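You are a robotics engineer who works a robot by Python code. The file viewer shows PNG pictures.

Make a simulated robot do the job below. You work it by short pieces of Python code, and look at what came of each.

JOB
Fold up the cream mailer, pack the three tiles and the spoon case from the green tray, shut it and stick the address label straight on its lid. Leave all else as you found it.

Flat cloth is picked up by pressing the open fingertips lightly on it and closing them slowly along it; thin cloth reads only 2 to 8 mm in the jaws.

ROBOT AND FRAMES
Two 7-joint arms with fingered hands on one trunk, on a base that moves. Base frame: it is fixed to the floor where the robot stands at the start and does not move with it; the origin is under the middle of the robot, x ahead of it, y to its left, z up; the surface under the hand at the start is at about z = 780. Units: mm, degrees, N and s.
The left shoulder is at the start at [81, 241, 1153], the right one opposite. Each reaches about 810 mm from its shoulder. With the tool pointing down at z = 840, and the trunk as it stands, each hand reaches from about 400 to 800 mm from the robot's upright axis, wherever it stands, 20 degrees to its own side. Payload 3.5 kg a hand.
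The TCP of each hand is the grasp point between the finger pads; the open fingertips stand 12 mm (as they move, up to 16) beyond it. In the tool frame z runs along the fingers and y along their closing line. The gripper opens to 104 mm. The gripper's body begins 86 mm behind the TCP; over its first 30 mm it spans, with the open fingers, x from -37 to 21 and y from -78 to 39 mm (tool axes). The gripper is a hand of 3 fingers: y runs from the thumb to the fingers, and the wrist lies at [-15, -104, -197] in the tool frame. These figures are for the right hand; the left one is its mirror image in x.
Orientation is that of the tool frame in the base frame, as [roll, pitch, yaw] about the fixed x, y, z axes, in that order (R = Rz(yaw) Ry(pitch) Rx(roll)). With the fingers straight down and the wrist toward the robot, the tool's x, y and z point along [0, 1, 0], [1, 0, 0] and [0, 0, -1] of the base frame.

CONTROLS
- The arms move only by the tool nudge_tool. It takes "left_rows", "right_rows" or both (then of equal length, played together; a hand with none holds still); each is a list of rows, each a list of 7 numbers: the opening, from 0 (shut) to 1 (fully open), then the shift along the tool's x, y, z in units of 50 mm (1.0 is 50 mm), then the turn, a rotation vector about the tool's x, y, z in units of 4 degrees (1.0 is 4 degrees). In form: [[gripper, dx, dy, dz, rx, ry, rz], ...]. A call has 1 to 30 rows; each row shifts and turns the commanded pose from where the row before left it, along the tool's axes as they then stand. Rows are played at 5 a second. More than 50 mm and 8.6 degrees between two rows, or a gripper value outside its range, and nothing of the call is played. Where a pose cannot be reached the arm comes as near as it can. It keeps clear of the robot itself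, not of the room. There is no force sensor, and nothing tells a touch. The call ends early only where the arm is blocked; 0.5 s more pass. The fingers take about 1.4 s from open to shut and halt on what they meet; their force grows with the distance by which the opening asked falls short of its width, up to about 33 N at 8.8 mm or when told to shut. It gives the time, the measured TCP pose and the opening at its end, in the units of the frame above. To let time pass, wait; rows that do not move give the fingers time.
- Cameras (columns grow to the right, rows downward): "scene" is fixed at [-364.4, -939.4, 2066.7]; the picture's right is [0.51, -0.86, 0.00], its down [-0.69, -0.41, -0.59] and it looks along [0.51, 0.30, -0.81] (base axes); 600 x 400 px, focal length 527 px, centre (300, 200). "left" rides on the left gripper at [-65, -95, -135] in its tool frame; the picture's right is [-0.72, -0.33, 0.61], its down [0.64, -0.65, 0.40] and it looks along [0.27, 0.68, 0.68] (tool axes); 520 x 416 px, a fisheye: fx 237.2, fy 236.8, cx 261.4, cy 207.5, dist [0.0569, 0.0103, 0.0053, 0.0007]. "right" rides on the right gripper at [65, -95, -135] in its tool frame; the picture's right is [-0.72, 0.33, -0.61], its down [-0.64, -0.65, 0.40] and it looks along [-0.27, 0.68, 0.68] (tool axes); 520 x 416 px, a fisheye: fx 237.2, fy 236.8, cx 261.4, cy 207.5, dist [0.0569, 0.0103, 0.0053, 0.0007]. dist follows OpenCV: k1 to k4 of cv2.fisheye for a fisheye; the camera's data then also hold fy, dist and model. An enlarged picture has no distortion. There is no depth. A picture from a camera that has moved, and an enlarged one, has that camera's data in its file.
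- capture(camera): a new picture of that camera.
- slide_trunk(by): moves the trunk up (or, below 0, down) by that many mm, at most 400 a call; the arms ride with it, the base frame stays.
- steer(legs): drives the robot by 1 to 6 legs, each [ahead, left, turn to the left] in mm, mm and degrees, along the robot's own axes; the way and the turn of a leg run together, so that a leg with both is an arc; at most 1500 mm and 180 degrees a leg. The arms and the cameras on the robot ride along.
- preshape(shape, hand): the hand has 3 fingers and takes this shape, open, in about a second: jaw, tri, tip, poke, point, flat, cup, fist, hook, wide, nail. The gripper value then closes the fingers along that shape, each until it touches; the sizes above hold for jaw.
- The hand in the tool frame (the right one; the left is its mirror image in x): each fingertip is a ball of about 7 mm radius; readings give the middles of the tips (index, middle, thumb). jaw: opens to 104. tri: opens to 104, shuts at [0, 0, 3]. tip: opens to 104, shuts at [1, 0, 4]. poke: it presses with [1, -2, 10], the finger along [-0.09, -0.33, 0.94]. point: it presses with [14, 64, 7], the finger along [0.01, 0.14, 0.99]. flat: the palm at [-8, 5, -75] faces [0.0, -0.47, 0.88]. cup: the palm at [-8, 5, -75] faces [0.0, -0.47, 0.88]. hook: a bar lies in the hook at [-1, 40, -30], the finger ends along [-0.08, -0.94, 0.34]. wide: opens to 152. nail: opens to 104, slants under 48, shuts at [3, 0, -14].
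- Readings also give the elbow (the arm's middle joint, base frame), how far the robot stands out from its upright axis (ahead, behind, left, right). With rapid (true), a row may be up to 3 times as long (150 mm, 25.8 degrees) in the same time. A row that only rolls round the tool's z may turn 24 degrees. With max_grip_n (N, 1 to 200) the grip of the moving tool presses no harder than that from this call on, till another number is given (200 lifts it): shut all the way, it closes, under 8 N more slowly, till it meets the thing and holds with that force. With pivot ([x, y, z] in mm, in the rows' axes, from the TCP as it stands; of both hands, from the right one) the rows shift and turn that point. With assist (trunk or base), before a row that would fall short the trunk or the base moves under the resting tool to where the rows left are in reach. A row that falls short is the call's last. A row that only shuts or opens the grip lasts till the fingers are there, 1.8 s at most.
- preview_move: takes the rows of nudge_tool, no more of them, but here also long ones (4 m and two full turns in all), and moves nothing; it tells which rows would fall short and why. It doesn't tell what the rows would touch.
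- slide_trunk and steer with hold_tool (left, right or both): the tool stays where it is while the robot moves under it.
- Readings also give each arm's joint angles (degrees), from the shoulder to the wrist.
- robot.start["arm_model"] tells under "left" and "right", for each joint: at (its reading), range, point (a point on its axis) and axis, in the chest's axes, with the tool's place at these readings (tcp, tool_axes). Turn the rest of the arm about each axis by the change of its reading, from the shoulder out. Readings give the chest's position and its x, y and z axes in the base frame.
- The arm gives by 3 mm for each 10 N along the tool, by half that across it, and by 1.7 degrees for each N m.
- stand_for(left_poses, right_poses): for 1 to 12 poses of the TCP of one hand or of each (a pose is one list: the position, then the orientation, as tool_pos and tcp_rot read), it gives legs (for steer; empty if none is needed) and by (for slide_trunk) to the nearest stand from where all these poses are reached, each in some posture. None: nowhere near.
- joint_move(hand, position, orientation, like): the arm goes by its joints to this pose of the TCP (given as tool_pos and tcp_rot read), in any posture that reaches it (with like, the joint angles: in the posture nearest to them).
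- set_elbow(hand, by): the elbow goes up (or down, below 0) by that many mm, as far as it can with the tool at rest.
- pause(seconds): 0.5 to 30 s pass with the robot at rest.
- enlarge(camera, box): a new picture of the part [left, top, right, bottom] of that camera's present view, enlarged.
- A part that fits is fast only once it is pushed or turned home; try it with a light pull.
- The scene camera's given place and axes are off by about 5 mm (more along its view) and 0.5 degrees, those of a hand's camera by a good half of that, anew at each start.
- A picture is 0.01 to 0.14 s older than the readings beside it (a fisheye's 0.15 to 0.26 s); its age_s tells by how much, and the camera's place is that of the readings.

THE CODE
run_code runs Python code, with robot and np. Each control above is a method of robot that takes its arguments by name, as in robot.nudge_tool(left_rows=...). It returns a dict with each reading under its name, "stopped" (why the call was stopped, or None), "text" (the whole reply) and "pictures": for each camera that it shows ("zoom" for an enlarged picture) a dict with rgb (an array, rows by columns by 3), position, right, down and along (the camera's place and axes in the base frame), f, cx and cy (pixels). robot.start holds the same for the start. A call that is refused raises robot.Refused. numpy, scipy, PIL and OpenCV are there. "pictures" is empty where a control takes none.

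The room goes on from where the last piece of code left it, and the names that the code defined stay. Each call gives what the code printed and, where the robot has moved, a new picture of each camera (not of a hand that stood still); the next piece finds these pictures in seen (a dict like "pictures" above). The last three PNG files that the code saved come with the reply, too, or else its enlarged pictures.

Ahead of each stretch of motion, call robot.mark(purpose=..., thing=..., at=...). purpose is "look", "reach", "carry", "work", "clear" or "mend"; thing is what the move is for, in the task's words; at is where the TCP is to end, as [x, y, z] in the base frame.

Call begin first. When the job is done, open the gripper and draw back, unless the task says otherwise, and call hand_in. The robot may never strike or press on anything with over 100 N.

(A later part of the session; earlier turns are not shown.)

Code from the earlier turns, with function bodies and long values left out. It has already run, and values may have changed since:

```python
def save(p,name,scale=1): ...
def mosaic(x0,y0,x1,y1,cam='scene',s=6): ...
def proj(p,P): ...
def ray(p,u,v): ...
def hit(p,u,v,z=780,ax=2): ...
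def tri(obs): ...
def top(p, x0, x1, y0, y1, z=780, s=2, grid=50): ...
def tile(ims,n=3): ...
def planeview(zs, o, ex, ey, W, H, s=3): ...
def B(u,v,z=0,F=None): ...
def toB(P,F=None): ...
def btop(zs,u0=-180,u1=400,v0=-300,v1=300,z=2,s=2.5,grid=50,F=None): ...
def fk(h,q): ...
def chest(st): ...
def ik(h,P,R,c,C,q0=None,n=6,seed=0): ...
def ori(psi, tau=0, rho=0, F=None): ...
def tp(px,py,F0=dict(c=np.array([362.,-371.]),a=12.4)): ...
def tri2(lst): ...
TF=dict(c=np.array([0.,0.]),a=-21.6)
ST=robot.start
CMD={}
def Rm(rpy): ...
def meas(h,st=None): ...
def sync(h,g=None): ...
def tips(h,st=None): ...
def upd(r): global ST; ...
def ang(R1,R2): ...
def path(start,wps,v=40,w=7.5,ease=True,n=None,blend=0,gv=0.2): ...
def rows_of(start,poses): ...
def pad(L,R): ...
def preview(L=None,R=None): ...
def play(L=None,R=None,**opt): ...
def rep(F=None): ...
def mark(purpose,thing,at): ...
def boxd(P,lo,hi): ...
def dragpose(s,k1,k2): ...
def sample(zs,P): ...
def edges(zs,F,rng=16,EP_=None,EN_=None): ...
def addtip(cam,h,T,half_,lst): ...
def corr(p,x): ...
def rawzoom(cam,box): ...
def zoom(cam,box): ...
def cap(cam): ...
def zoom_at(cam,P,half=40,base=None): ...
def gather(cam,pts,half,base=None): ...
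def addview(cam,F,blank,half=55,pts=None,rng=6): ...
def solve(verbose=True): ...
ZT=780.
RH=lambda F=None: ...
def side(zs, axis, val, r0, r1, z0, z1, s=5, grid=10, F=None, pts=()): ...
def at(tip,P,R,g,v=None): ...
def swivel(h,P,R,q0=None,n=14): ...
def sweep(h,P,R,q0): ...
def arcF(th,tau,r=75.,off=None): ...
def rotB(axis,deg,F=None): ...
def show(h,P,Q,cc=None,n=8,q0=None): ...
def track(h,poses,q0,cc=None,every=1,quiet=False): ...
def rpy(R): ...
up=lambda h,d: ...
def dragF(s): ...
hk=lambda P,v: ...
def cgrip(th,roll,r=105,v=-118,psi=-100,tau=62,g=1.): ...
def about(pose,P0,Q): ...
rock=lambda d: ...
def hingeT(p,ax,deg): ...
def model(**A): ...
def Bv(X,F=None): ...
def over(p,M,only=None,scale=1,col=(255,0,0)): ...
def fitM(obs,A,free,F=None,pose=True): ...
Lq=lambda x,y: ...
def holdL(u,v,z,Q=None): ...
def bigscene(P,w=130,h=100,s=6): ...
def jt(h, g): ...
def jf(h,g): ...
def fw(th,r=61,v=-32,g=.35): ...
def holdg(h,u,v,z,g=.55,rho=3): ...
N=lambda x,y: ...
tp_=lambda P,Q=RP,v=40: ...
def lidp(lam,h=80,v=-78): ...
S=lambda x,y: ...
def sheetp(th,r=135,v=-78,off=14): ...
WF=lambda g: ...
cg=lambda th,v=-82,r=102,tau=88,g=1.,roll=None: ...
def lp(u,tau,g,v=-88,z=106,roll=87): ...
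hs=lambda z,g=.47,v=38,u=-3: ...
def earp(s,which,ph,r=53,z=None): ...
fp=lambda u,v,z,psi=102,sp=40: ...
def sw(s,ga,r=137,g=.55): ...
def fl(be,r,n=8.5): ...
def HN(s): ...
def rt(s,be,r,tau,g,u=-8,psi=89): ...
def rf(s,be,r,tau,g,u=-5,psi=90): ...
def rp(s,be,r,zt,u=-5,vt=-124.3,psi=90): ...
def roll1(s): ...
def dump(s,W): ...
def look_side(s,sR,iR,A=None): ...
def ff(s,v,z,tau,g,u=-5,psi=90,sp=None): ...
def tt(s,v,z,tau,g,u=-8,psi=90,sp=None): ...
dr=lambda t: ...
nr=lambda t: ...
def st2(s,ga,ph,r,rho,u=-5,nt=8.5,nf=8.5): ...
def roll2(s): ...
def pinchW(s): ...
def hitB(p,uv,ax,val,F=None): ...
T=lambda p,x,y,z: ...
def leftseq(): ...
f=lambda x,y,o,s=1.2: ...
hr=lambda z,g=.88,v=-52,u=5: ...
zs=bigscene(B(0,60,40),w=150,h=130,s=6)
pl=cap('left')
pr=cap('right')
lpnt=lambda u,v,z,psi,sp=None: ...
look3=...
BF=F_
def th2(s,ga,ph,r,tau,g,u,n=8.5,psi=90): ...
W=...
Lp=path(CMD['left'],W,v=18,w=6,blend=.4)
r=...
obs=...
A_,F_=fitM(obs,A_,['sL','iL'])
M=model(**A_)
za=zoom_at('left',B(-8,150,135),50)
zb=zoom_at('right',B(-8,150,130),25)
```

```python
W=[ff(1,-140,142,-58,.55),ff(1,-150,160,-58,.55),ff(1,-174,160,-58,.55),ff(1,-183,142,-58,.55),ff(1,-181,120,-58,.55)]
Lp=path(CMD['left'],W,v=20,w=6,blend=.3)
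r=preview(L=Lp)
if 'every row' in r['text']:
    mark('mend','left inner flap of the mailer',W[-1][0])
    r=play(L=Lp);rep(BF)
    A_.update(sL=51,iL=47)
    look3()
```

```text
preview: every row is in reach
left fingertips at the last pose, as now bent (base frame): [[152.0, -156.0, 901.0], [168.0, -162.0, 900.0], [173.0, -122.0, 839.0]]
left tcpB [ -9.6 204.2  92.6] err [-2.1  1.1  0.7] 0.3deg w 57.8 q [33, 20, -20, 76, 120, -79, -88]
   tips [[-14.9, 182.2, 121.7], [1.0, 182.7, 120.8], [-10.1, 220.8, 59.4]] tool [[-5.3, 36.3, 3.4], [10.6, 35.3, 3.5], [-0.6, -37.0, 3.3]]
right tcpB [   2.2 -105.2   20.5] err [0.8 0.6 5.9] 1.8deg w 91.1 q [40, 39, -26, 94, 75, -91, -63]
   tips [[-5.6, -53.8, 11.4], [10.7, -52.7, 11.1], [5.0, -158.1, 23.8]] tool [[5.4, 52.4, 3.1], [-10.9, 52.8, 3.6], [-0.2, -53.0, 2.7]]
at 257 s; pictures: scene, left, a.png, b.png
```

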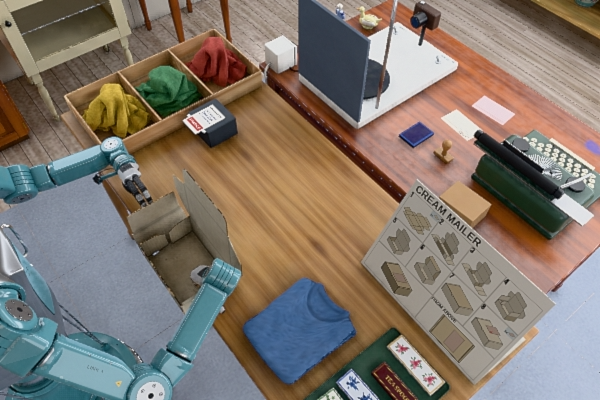

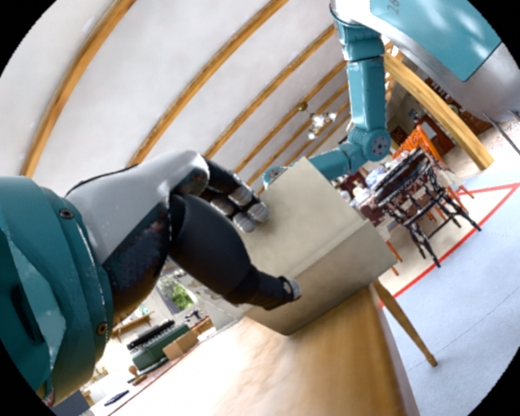

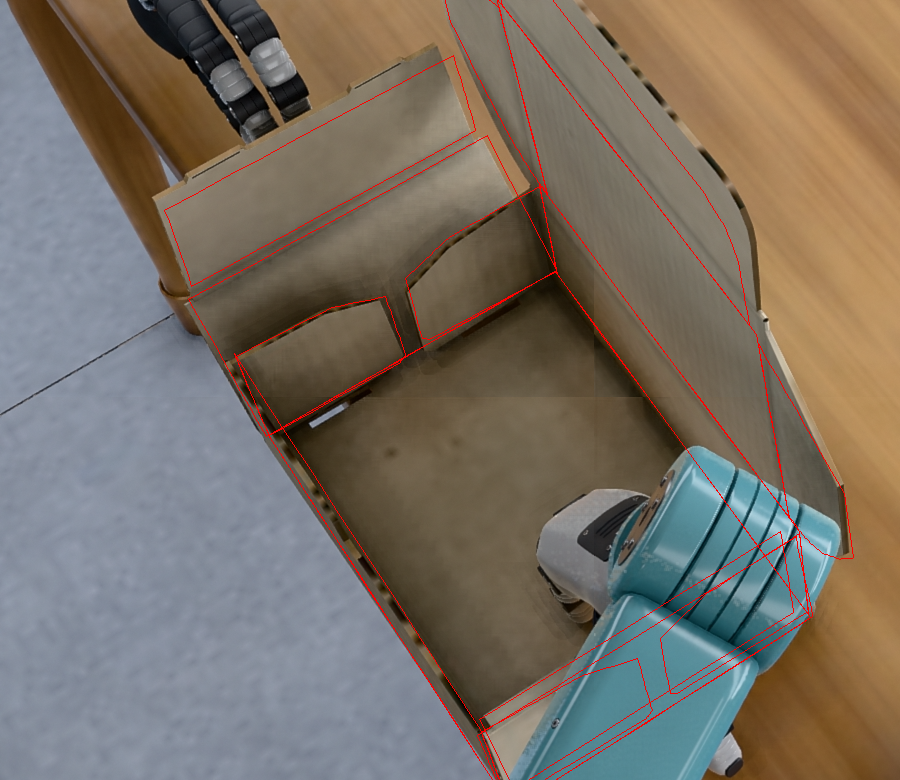

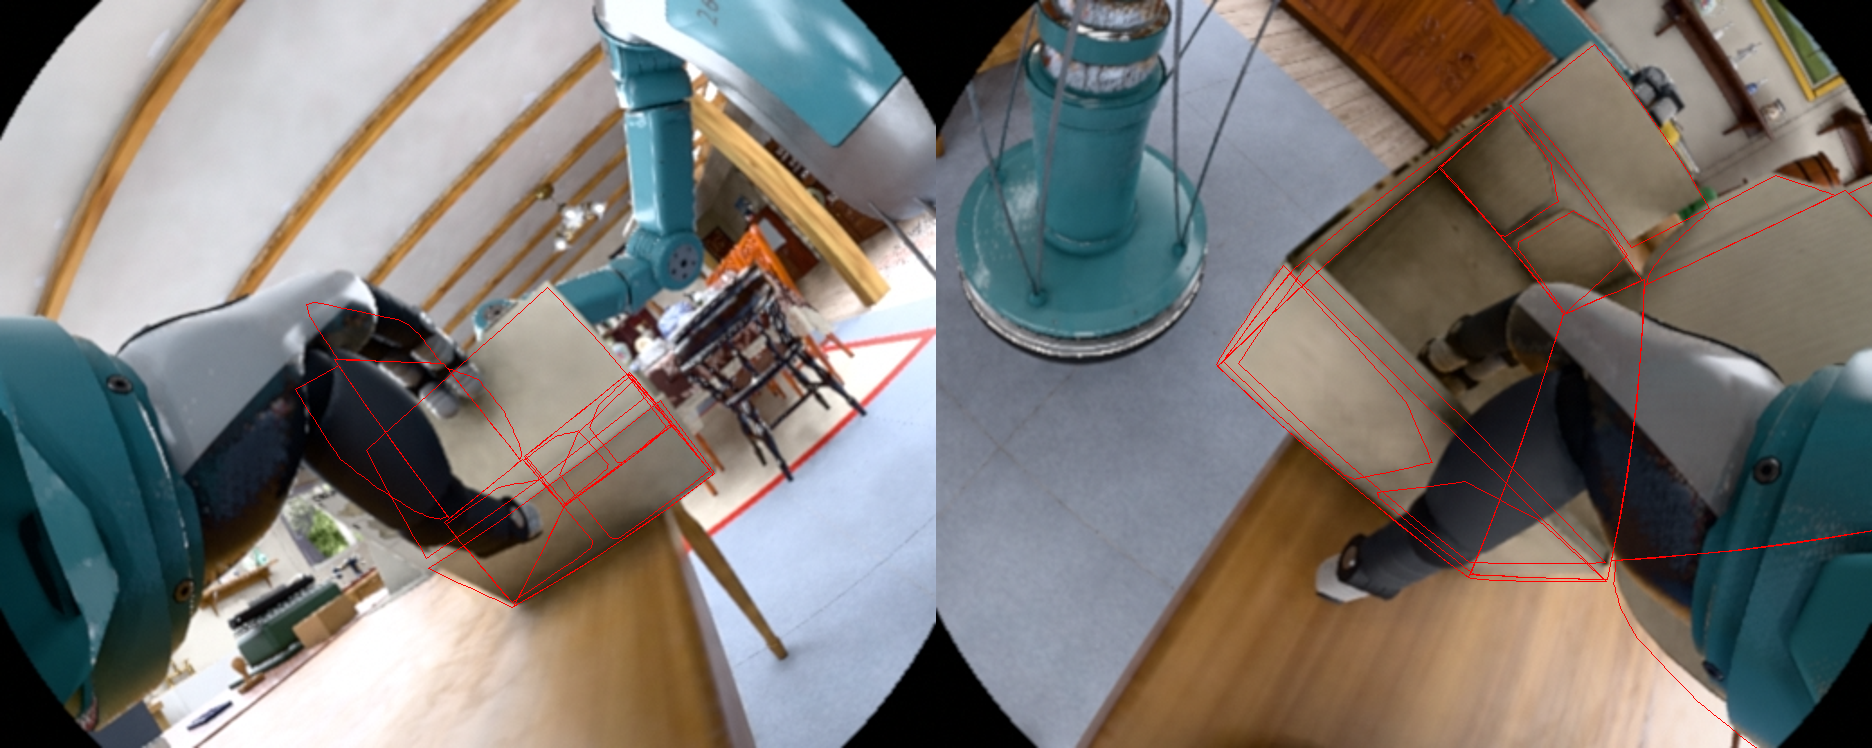

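```python
W=[ff(1,-178,111,-58,.55),st2(1,53,54,47,62,nt=40),st2(1,58,64,47,62,nt=28),st2(1,62,76,48,62,nt=20),st2(1,69,87,49,58,nt=11),st2(1,78,99,50,53)]
W[1]=(ff(1,-155,115,-58,.55));W[2]=ff(1,-138,116,-58,.58)
dump(1,W)
Lp=path(CMD['left'],W,v=15,w=6,gv=.07,blend=.3)
r=preview(L=Lp)
if 'every row' in r['text']:
    mark('work','left inner flap of the mailer',W[-1][0])
    r=play(L=Lp);rep(BF)
    A_.update(sL=78,iL=99)
    look3()
```

```text
th [ -8. 217.  51.] f [ -5. 178. 111.] 0.55 tau -58
th [ -8. 194.  55.] f [ -5. 155. 115.] 0.55 tau -58
th [ -8. 179.  53.] f [ -5. 138. 116.] 0.58 tau -58
th [ -7. 163.  48.] f [ -5. 120. 113.] 0.61 tau -57
th [ -8. 148.  53.] f [ -5.  99. 106.] 0.55 tau -49
th [ -8. 136.  53.] f [-5. 78. 92.] 0.53 tau -35
preview: every row is in reach
left fingertips at the last pose, as now bent (base frame): [[111.0, -251.0, 874.0], [127.0, -257.0, 873.0], [140.0, -198.0, 832.0]]
left tcpB [ -8.6 110.4  76.7] err [-1.1  1.7  1.2] 0.4deg w 54.6 q [42, 17, -37, 87, 95, -64, -65]
   tips [[-14.9, 79.1, 94.3], [1.9, 79.7, 94.5], [-8.3, 137.3, 53.3]] tool [[-6.2, 35.7, 3.9], [10.6, 35.3, 3.5], [0.2, -35.5, 3.4]]
right tcpB [   2.  -105.1   20.6] err [0.6 0.7 6. ] 1.8deg w 91.1 q [40, 39, -26, 94, 75, -91, -63]
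   tips [[-5.8, -53.7, 11.5], [10.4, -52.5, 11.2], [4.7, -158.0, 23.9]] tool [[5.4, 52.4, 3.1], [-10.9, 52.8, 3.6], [-0.2, -53.0, 2.7]]
at 259 s; pictures: scene, left, a.png, b.png
```

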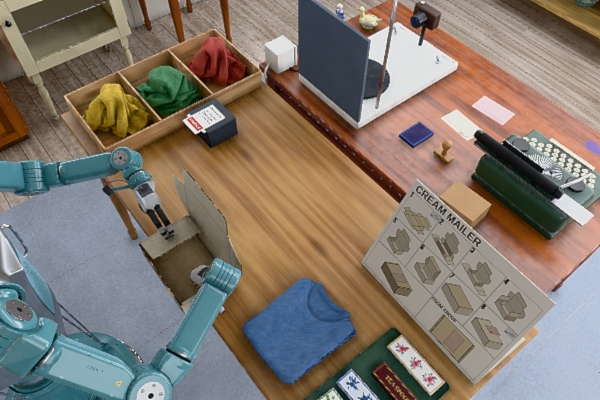

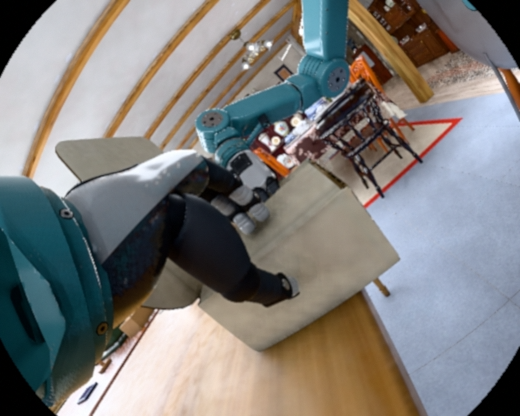

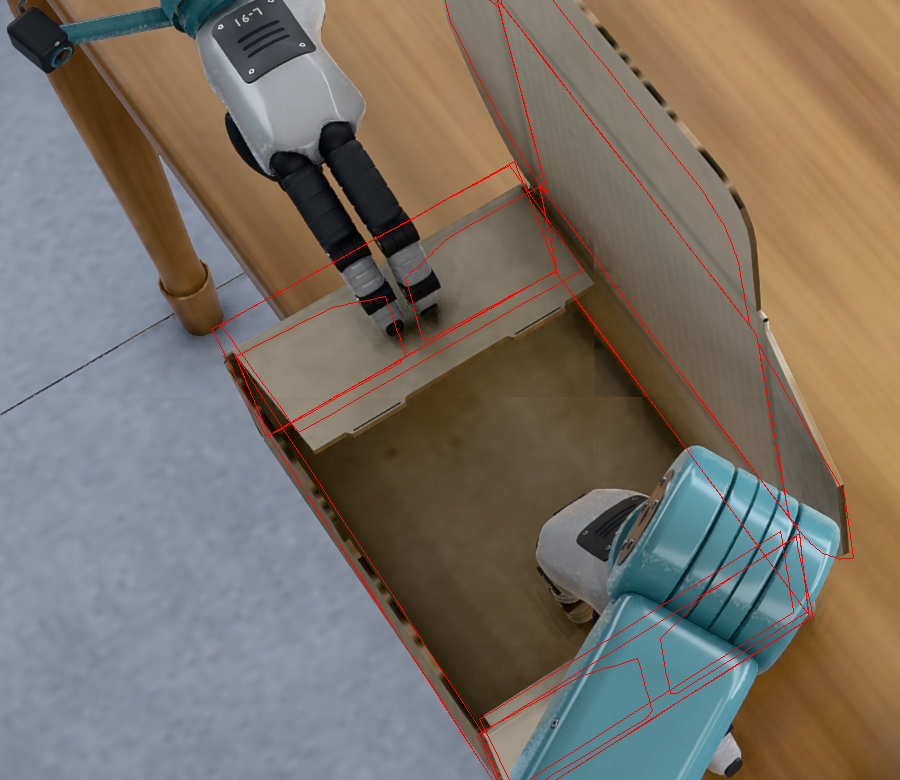

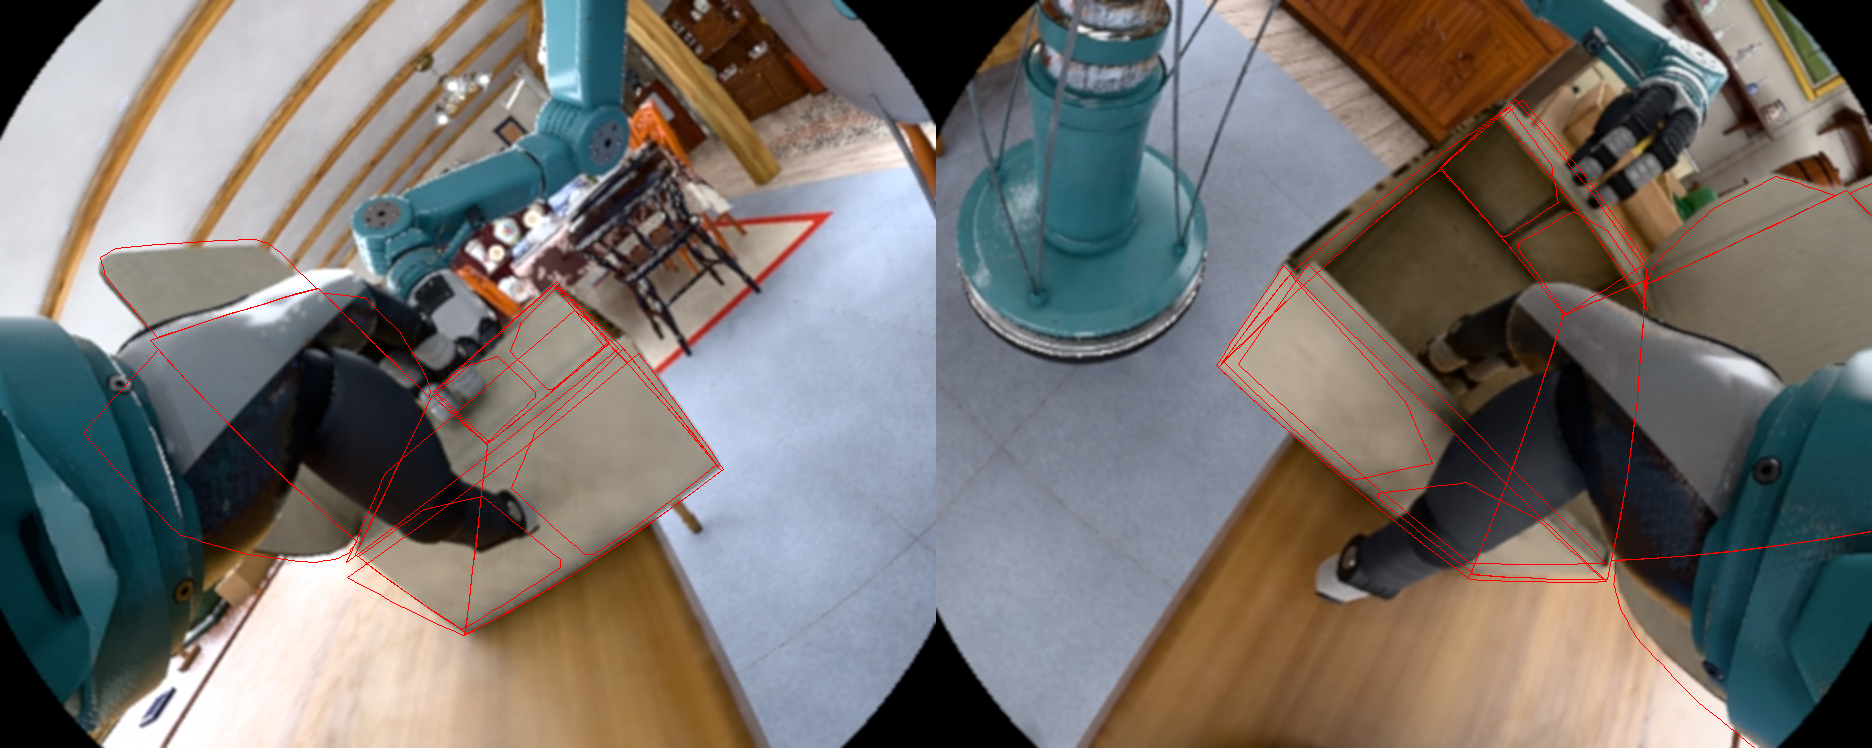

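```python
W=[st2(1,90,96,46,50,nt=13),st2(1,90,110,49,47,nt=10),st2(1,90,124,51,43),st2(1,90,138,52,38),st2(1,90,152,53,33),tt(1,-126.5,26,3,.29,u=-5),tt(1,-126,17,4,.28,u=-5)]
W2=[tt(1,-125.5,17,3,.2,u=-5),tt(1,-125.5,16.5,0,.13,u=-5)]
e=tt(1,-125.5,16,-2,.115,u=-5);W2+=[(e[0],e[1],0.)]
dump(1,W)
Lp=path(CMD['left'],W,v=12,w=6,gv=.07,blend=.3)
r=preview(L=Lp+W2)
if 'every row' in r['text']:
    mark('work','left inner flap of the mailer',e[0])
    r=play(L=Lp+[W[-1]]+W2+[W2[-1]]);rep(BF)
    A_.update(sL=90,iL=180)
    look3()
```

```text
th [ -8. 129.  53.] f [-5. 65. 86.] 0.56 tau -28
th [ -8. 126.  50.] f [-5. 62. 73.] 0.51 tau -20
th [ -7. 124.  46.] f [-5. 63. 59.] 0.46 tau -13
th [ -7. 124.  41.] f [-5. 69. 47.] 0.39 tau -7
th [ -8. 124.  36.] f [-5. 78. 37.] 0.3 tau -2
th [ -5. 127.  26.] f [-3. 81. 23.] 0.29 tau 3
th [ -5. 126.  17.] f [-3. 82. 13.] 0.28 tau 4
preview: every row is in reach
left fingertips at the last pose, as now bent (base frame): [[113.0, -253.0, 797.0], [129.0, -259.0, 797.0], [146.0, -191.0, 796.0]]
left tcpB [ -5.2 109.8  21. ] err [-0.2 -1.9  1.3] 0.3deg w 29.2 q [56, 13, -56, 85, 69, -72, -40]
   tips [[-10.8, 88.6, 17.3], [5.7, 88.3, 17.2], [-5.8, 126.5, 18.6]] tool [[-5.6, 21.0, 4.4], [10.9, 21.4, 4.6], [-0.6, -16.8, 1.8]]
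right tcpB [   2.  -105.    20.5] err [0.7 0.7 5.9] 1.9deg w 91.7 q [40, 39, -26, 94, 75, -91, -63]
   tips [[-5.7, -53.6, 11.5], [10.1, -50.8, 11.0], [4.8, -157.9, 23.7]] tool [[5.4, 52.4, 3.1], [-10.5, 54.5, 3.6], [-0.2, -53.0, 2.7]]
at 262 s; pictures: scene, left, a.png, b.png
```

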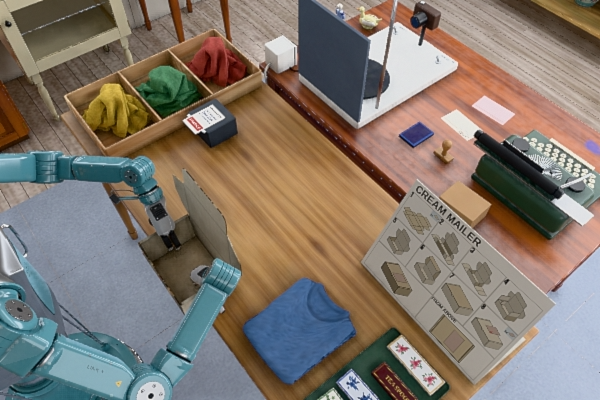

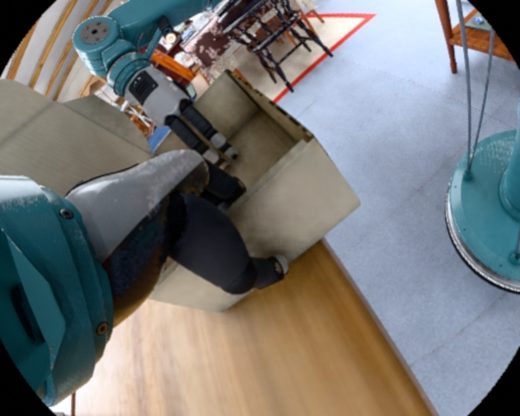

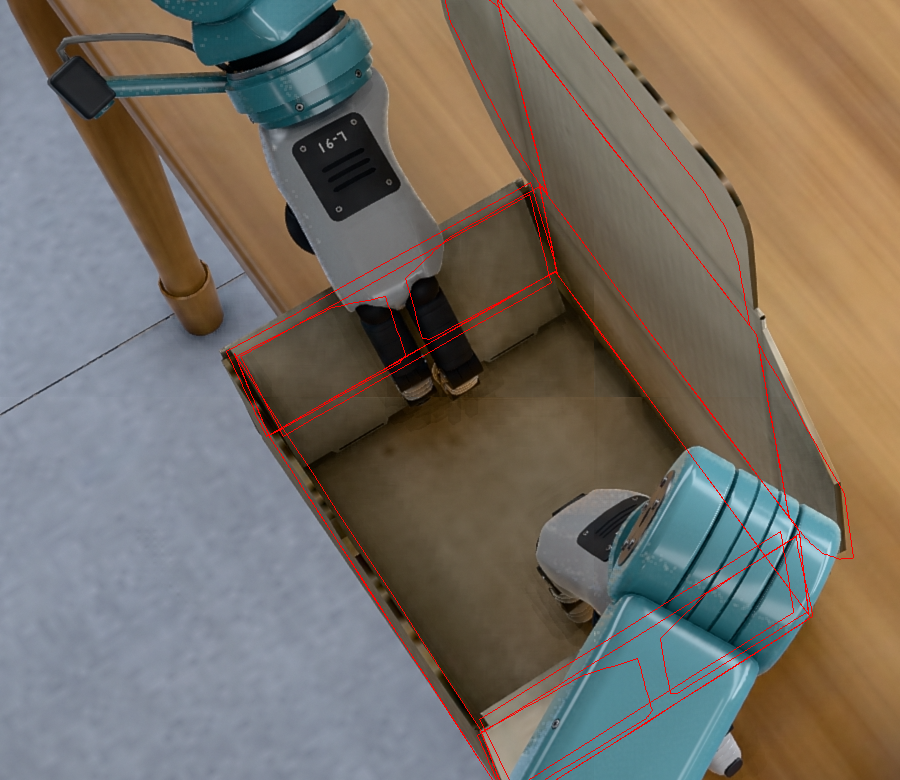

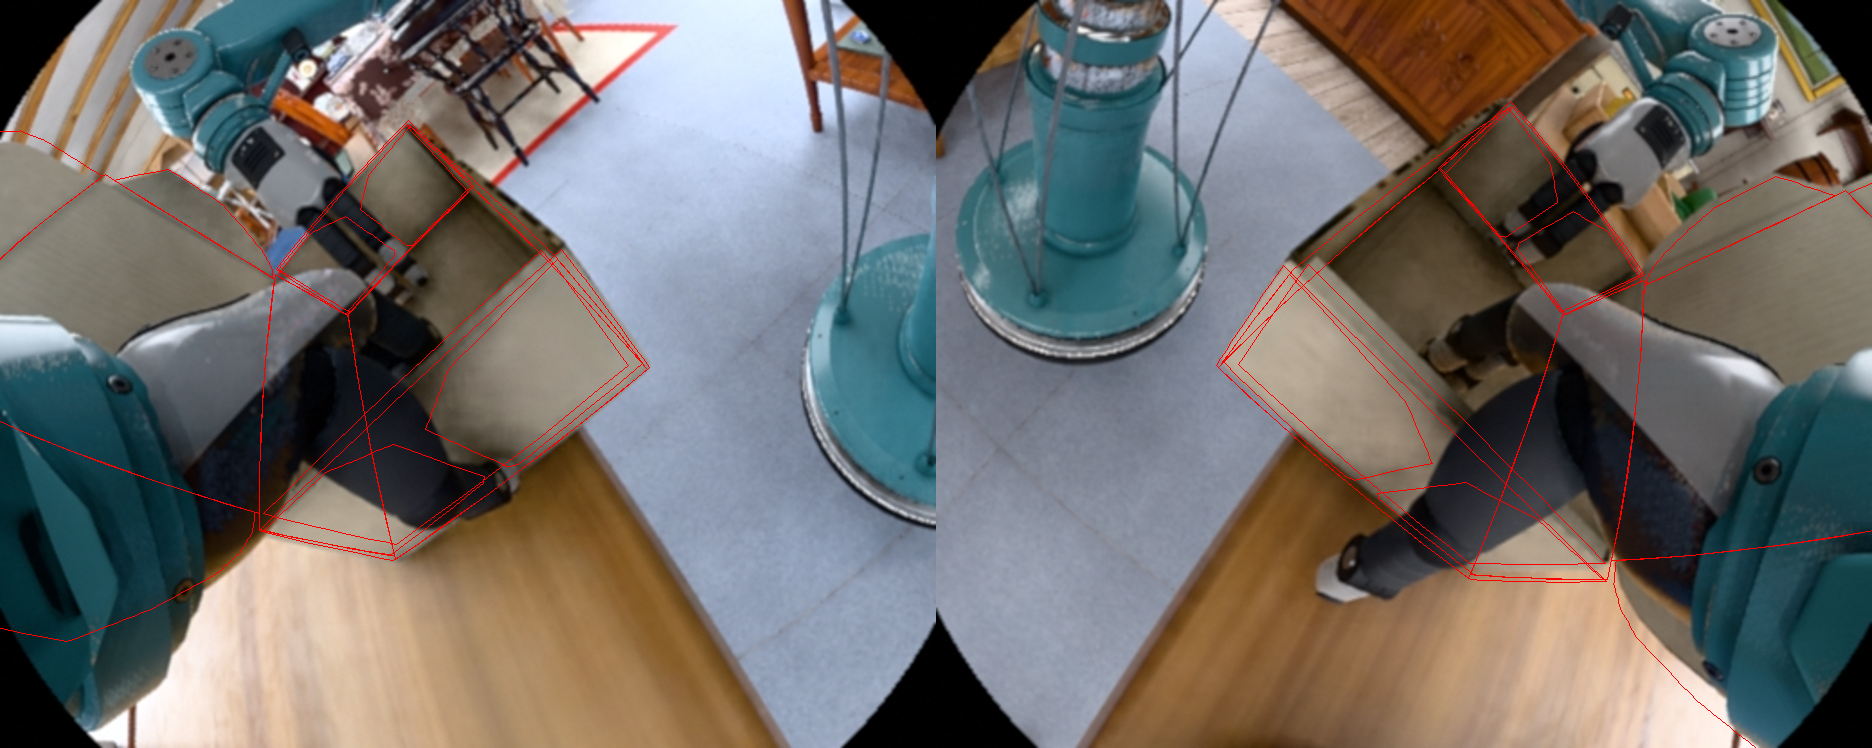

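```python
za=zoom_at('right',B(-40,98,5),22);zb=zoom_at('scene',B(0,98,10),17);zc=zoom_at('left',B(-74,110,76),25)
M=model(**A_)
save(tile([za,zb,zc],3),'a.png',1.1)
print(ST['text'][:600])
```

```text
t: 262.3
left_tool_pos: [131.8, -224.8, 801.0]
left_tcp_rot: [178.0, -0.3, -23.1]
left_width: 29.2
left_shape: jaw
left_fingertips: [[-5.6, 21.0, 4.4], [10.9, 21.4, 4.6], [-0.6, -16.8, 1.8]]
left_joint angles: [55.7, 12.9, -55.6, 84.8, 68.6, -71.7, -40.4]
left_elbow: [95.4, 130.9, 953.2]
right_tool_pos: [53.8, -425.1, 800.5]
right_tcp_rot: [-173.6, 1.0, 159.6]
right_width: 91.7
right_shape: jaw
right_fingertips: [[5.4, 52.4, 3.1], [-10.5, 54.5, 3.6], [-0.2, -53.0, 2.7]]
right_joint angles: [39.8, 39.0, -25.8, 94.4, 74.7, -91.3, -63.3]
right_elbow: [-235.2, -499.0, 955.0]
left joints allow a tu
at 262 s; pictures: a.png
```

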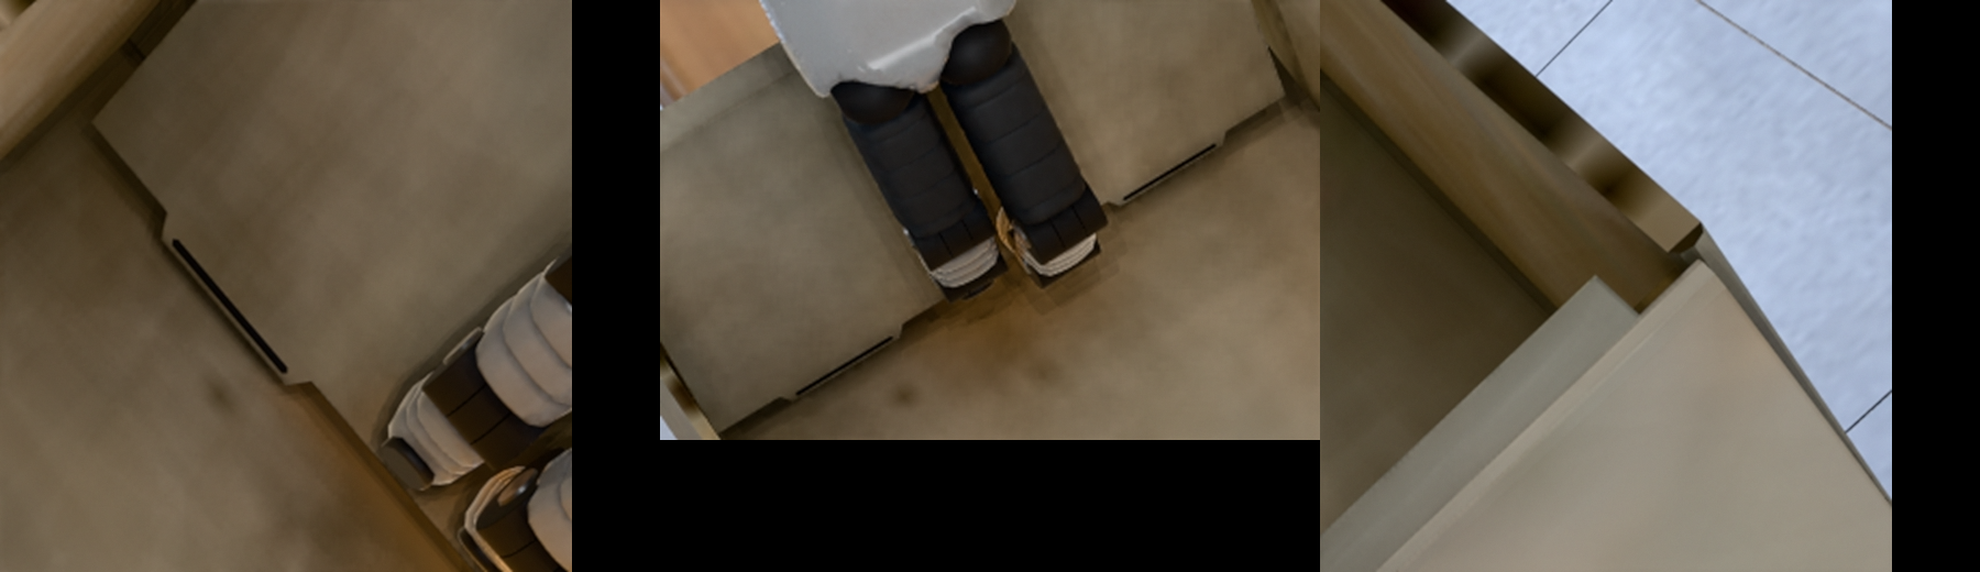

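```python
P,R_,g=CMD['left'];d=B(0,6,0)-B(0,0,0)
mark('work','left inner flap of the mailer',P+d)
r=play(L=[(P+d*.5,R_,0.),(P+d,R_,0.),(P+d,R_,0.)],max_grip_n=200);rep(BF)
za=zoom_at('right',B(-40,98,5),22);zb=zoom_at('scene',B(0,98,10),17);zc=zoom_at('left',B(-74,110,76),25)
save(tile([za,zb,zc],3),'a.png',1.1)
```

```text
left tcpB [ -5.9 117.   19.7] err [-0.9 -0.7  0. ] 0.3deg w 17.2 q [55, 14, -55, 85, 69, -72, -41]
   tips [[-11.1, 106.0, 17.9], [4.7, 103.8, 19.5], [-5.8, 124.2, 20.1]] tool [[-5.2, 10.9, 2.2], [10.6, 13.2, 0.7], [0.1, -7.2, -0.7]]
right tcpB [   1.6 -104.7   20.8] err [0.2 1.1 6.2] 1.8deg w 90.7 q [40, 39, -26, 94, 75, -91, -63]
   tips [[-6.3, -53.3, 11.8], [10.1, -51.6, 11.9], [4.4, -157.6, 24.0]] tool [[5.4, 52.4, 3.1], [-11.1, 53.3, 3.2], [-0.2, -53.0, 2.7]]
at 263 s; pictures: scene, left, a.png
```

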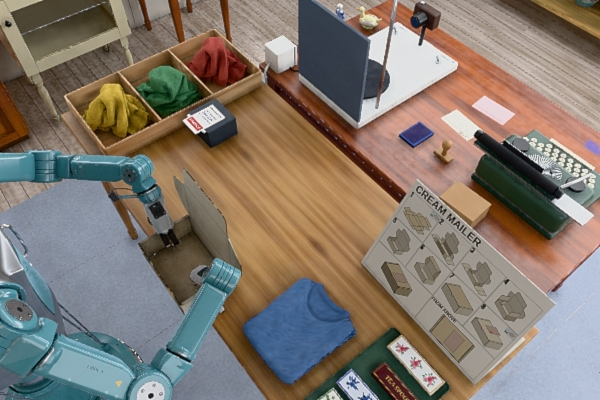

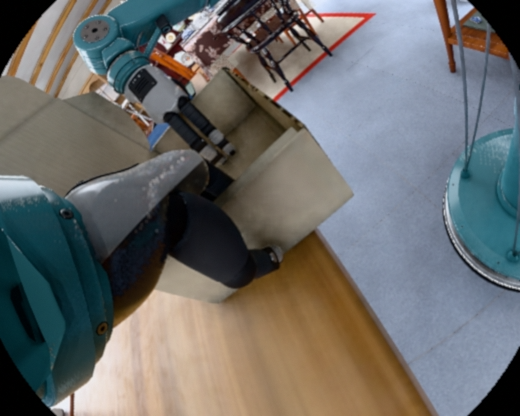

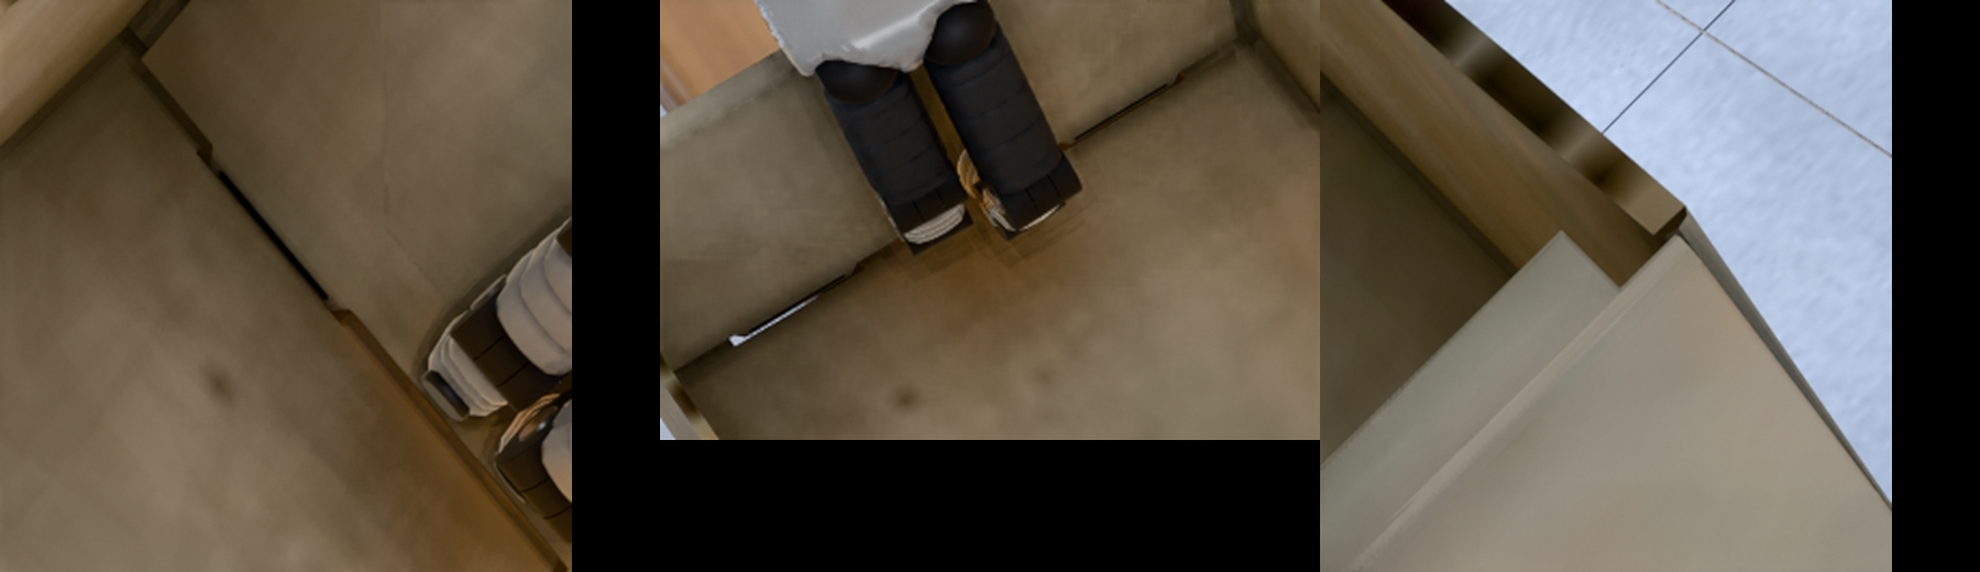

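```python
c0,C0=chest(ST);rb0=toB(np.r_[ST['robot x, y, heading'][:2],ZT],TF);print(rb0)
def cshift(a,b): return (c0+B(a,b,0,TF)-B(rb0[0],rb0[1],0,TF),C0)
cc=cshift(-130,-340)
qL=ST['left_joint angles'];qR=ST['right_joint angles']
for h,q in (('left',qL),('right',qR)):
    for s in (.33,.66,1):
        q,e=track(h,[CMD[h]],q,cc=cshift(rb0[0]+s*(-130-rb0[0]),rb0[1]+s*(-340-rb0[1])))
    d=B(115,-15,0,TF)-B(0,0,0,TF)
    q,e=track(h,[(CMD[h][0]+d*s,CMD[h][1]) for s in (.5,1)],q,cc=cc)
    if h=='right': qR2=q
    else: qL2=q
print('goods')
for a in (508,428,352,290): show('right',B(a,-836,12,TF),ori(0,0,0,TF),cc=cc,n=8)
print('box');show('right',B(335,-285,20,TF),ori(0,0,0,TF),cc=cc,n=8)
print('label');show('left',B(485,152,75,TF),ori(10,-58,0,TF),cc=cc,n=8);show('left',B(275,-305,125,TF),ori(10,-62,0,TF),cc=cc,n=8)
```

```text
[-263.58384204 -128.55959014    0.        ]
0 [49, 28, -52, 102, 72, -73, -39] 0.0 [ 42. 165. 166.]
0 [41, 43, -48, 115, 77, -71, -42] 0.0 [ 36. 163. 179.]
0 [31, 60, -42, 124, 85, -64, -49] 0.0 [ 23. 153. 222.]
0 [39, 51, -44, 111, 87, -70, -52] 0.0 [ 62. 124. 204.]
1 [47, 43, -46, 97, 87, -74, -57] 0.0 [103.  92. 198.]
0 [36, 35, -30, 107, 68, -91, -50] 0.0 [  -4. -599.  153.]
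0 [33, 29, -36, 116, 60, -92, -38] 0.0 [  36. -637.  131.]
0 [32, 20, -45, 121, 49, -94, -28] 0.0 [  79. -662.  110.]
0 [38, 18, -42, 110, 53, -93, -35] 0.0 [ 108. -655.  124.]
1 [45, 16, -40, 96, 56, -91, -42] 0.0 [ 137. -643.  142.]
goods
   right 0.0 [54, 39, -14, 49, 48, -57, -18] [ 139. -761.  218.]
   right 0.0 [74, 7, 77, 49, -27, -65, -62] [ 220. -644.  249.]
   right 0.0 [101, 46, -142, 49, -30, 19, 152] [ 174. -785.  354.]
   right 0.0 [53, 32, 1, 49, -143, 62, 156] [ 147. -740.  206.]
   right 0.0 [31, 36, 11, 77, 40, -70, -17] [  64. -760.  156.]
   right 0.0 [52, 69, -56, 77, -109, 39, -171] [  54. -851.  285.]
   right 0.0 [81, -3, 96, 77, -35, -74, -86] [ 236. -593.  270.]
   right 0.0 [30, 38, 9, 77, -138, 69, 165] [  61. -767.  161.]
   right 0.0 [14, 33, 25, 95, 41, -77, -17] [  -2. -754.  128.]
   right 0.0 [-43, 113, 3, 95, 31, -6, 83] [  67. -855.  423.]
   right 0.0 [31, 83, -46, 95, -114, 31, -158] [  -6. -876.  324.]
   right 0.0 [84, -5, 104, 95, -35, -82, -101] [ 240. -581.  281.]
   right 0.0 [10, 43, 17, 95, -132, 69, 171] [ -21. -791.  157.]
   right 0.0 [31, 95, -59, 106, 54, -19, 41] [ -34. -883.  380.]
   right 0.0 [-4, 39, 29, 106, 50, -71, -11] [ -79. -782.  148.]
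   right 0.0 [21, 96, -49, 106, -128, 18, -137] [ -30. -882.  385.]
   right 0.0 [-25, 67, 21, 106, -120, 44, -169] [ -88. -861.  266.]
   right 0.0 [82, -4, 106, 106, -32, -91, -109] [ 236. -583.  271.]
   right 0.0 [-7, 42, 28, 106, -128, 68, 172] [ -84. -794.  160.]
box
   right 0.0 [55, 3, -73, 98, 9, -97, 75] [ 171. -569.  165.]
   right 0.0 [26, -16, -42, 98, -26, -91, 37] [  47. -478.  104.]
   right 0.0 [88, 3, -108, 98, -141, 82, -73] [ 245. -566.  303.]
label
   left 0.0 [14, 31, 6, 80, 19, 6, 11] [ -7.  60. 119.]
   left 0.0 [15, 29, 10, 80, -14, 6, 42] [ -5.  49. 113.]
   left 0.0 [42, 65, -66, 80, 108, 45, -31] [ 34. 163. 249.]
   left 0.0 [36, -3, 56, 80, 72, -44, -92] [ 91. -92. 106.]
   left 0.0 [14, 32, 6, 80, -157, -6, -172] [ -7.  62. 120.]
   left 0.0 [-25, -17, -38, 117, 48, 33, -85] [-198. -205.  127.]
   left 0.0 [-12, -3, -49, 117, -109, -51, 80] [-148. -138.   86.]
   left 0.0 [20, 13, -78, 117, 94, 88, -106] [  2. -58.  77.]
at 263 s; pictures: none, as the robot has not moved
```

```python
mark('carry','the mailer, back onto the table',CMD['left'][0]+B(115,-15,0,TF)-B(0,0,0,TF))
P,R_,g=CMD['left'];d=B(0,-4,1)-B(0,0,0)
r=play(L=[(P+d*.5,R_,0.),(P+d,R_,0.)],R=[(CMD['right'][0]+[0,0,8],)+tuple(CMD['right'][1:]),(CMD['right'][0]+[0,0,17],)+tuple(CMD['right'][1:])])
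r=upd(robot.steer(legs=[[131,-212,0]],hold_tool='both'))
print(r['text'][:300]);rep(BF);print(toB(np.r_[ST['robot x, y, heading'][:2],ZT],TF),ST['robot x, y, heading'])
look3((0,0,40))
```

```text
t: 269.9
left_tool_pos: [131.3, -222.7, 800.1]
left_tcp_rot: [178.1, -0.2, -23.2]
left_width: 8.7
left_shape: jaw
left_fingertips: [[-5.8, 8.2, 2.7], [13.5, 8.1, -0.3], [-0.5, -9.6, 2.3]]
left_joint angles: [30.1, 59.0, -41.5, 124.1, 84.0, -64.4, -48.1]
left_elbow: [75.1, 127.3, 994.8]
right_tool_po
left tcpB [ -6.5 111.5  20.1] err [-1.5 -2.2 -0.6] 0.2deg w 8.7 q [30, 59, -42, 124, 84, -64, -48]
   tips [[-12.3, 103.2, 17.7], [7.0, 103.4, 20.7], [-7.0, 121.0, 17.5]] tool [[-5.8, 8.2, 2.7], [13.5, 8.1, -0.3], [-0.5, -9.6, 2.3]]
right tcpB [  -1.1 -108.4   30.5] err [-2.4 -2.7 -1.1] 0.4deg w 91.2 q [34, 20, -46, 123, 51, -95, -25]
   tips [[-9.0, -57.3, 20.3], [7.3, -56.8, 19.5], [1.8, -161.2, 35.0]] tool [[5.4, 52.4, 3.1], [-10.9, 52.2, 4.0], [-0.2, -53.0, 2.7]]
[-131.8493549  -344.74628006    0.        ] [-249.5, -272.0, -21.1]
at 270 s; pictures: scene, right, left, a.png, b.png
```

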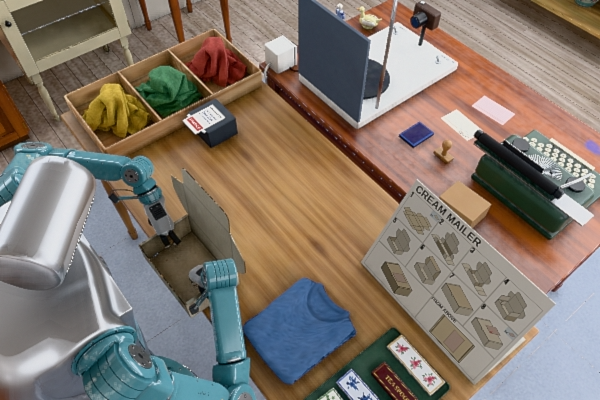

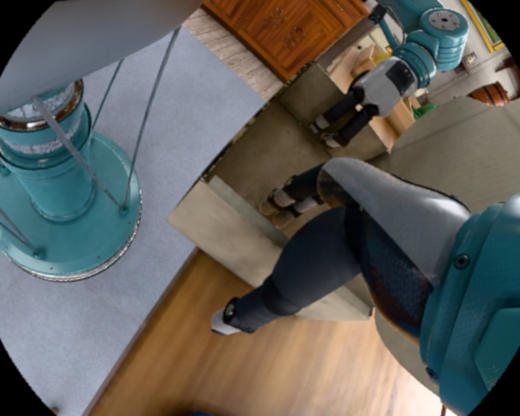

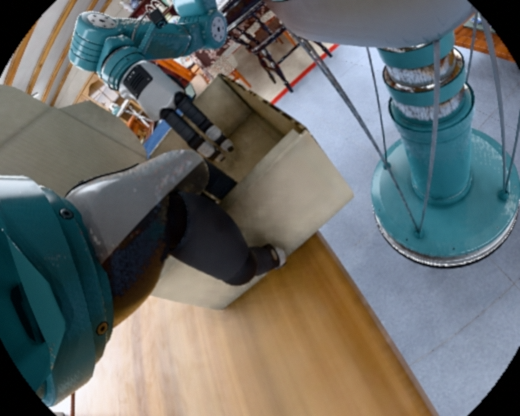

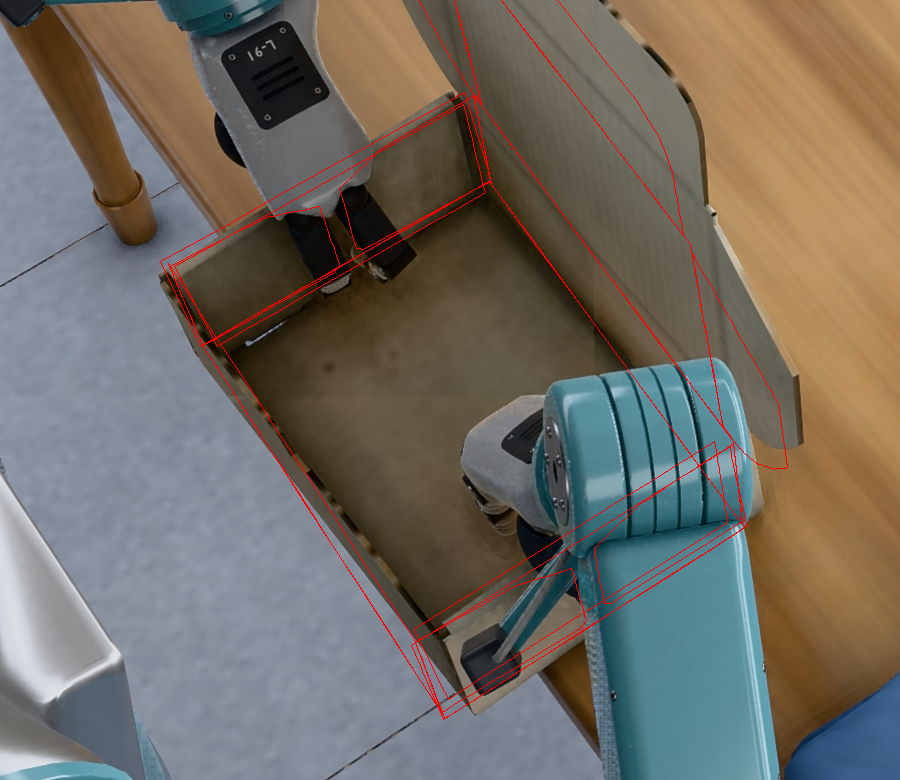

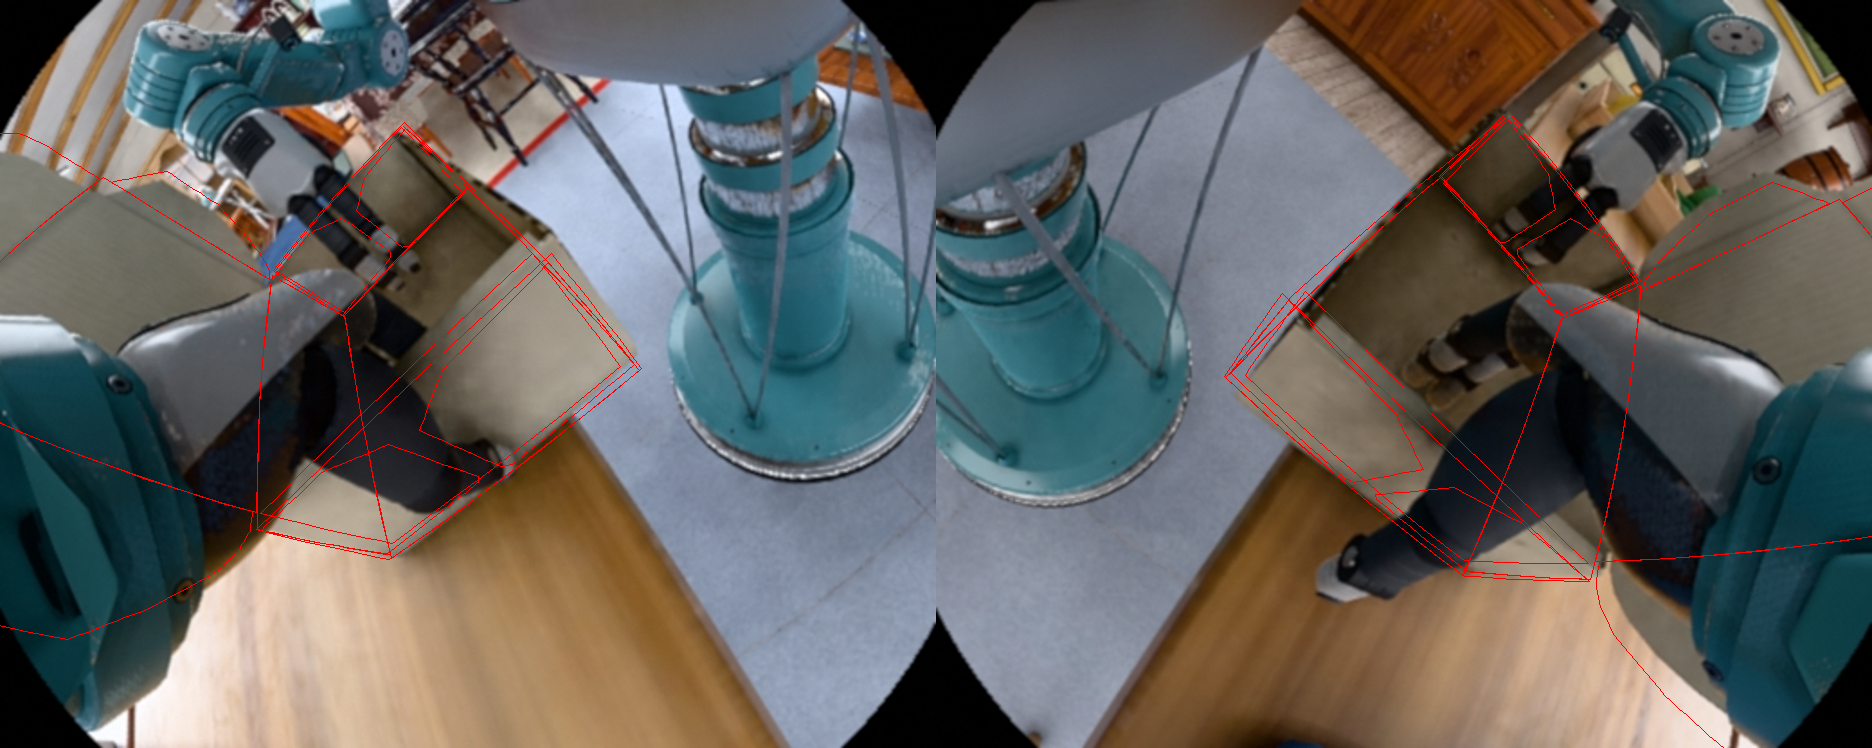

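```python
sync('left',0.);sync('right',.88)
d=B(115,-15,0,TF)-B(0,0,0,TF)
Lp=path(CMD['left'],[(CMD['left'][0]+d,CMD['left'][1],0.)],v=24);Rp=path(CMD['right'],[(CMD['right'][0]+d,CMD['right'][1],.88)],v=24)
r=preview(L=Lp,R=Rp)
if 'every row' in r['text']:
    mark('carry','the mailer, back onto the table',Lp[-1][0])
    r=play(L=Lp,R=Rp)
    BF=dict(c=BF['c']+d[:2],a=BF['a']);rep(BF)
    look3((0,0,60))
```

```text
preview: every row is in reach
left fingertips at the last pose, as now bent (base frame): [[223.0, -283.0, 798.0], [242.0, -291.0, 801.0], [236.0, -269.0, 799.0]]
right fingertips at the last pose, as now bent (base frame): [[163.0, -432.0, 800.0], [179.0, -438.0, 800.0], [132.0, -532.0, 816.0]]
left tcpB [ -6.3 111.9  20.8] err [0.2 0.4 0.7] 0.1deg w 9.4 q [47, 42, -44, 98, 86, -75, -57]
   tips [[-11.4, 103.3, 17.9], [6.6, 103.8, 21.6], [-6.8, 121.4, 18.2]] tool [[-5.0, 8.5, 3.2], [13.0, 8.1, -0.5], [-0.5, -9.6, 2.3]]
right tcpB [  -1.3 -107.1   30.8] err [-0.3  1.4  0.3] 0.0deg w 91.2 q [47, 17, -42, 98, 58, -92, -40]
   tips [[-9.3, -55.9, 20.6], [7.0, -55.4, 19.8], [1.5, -159.9, 35.3]] tool [[5.4, 52.4, 3.1], [-10.9, 52.2, 4.0], [-0.2, -53.0, 2.7]]
at 272 s; pictures: scene, right, left, a.png, b.png
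```

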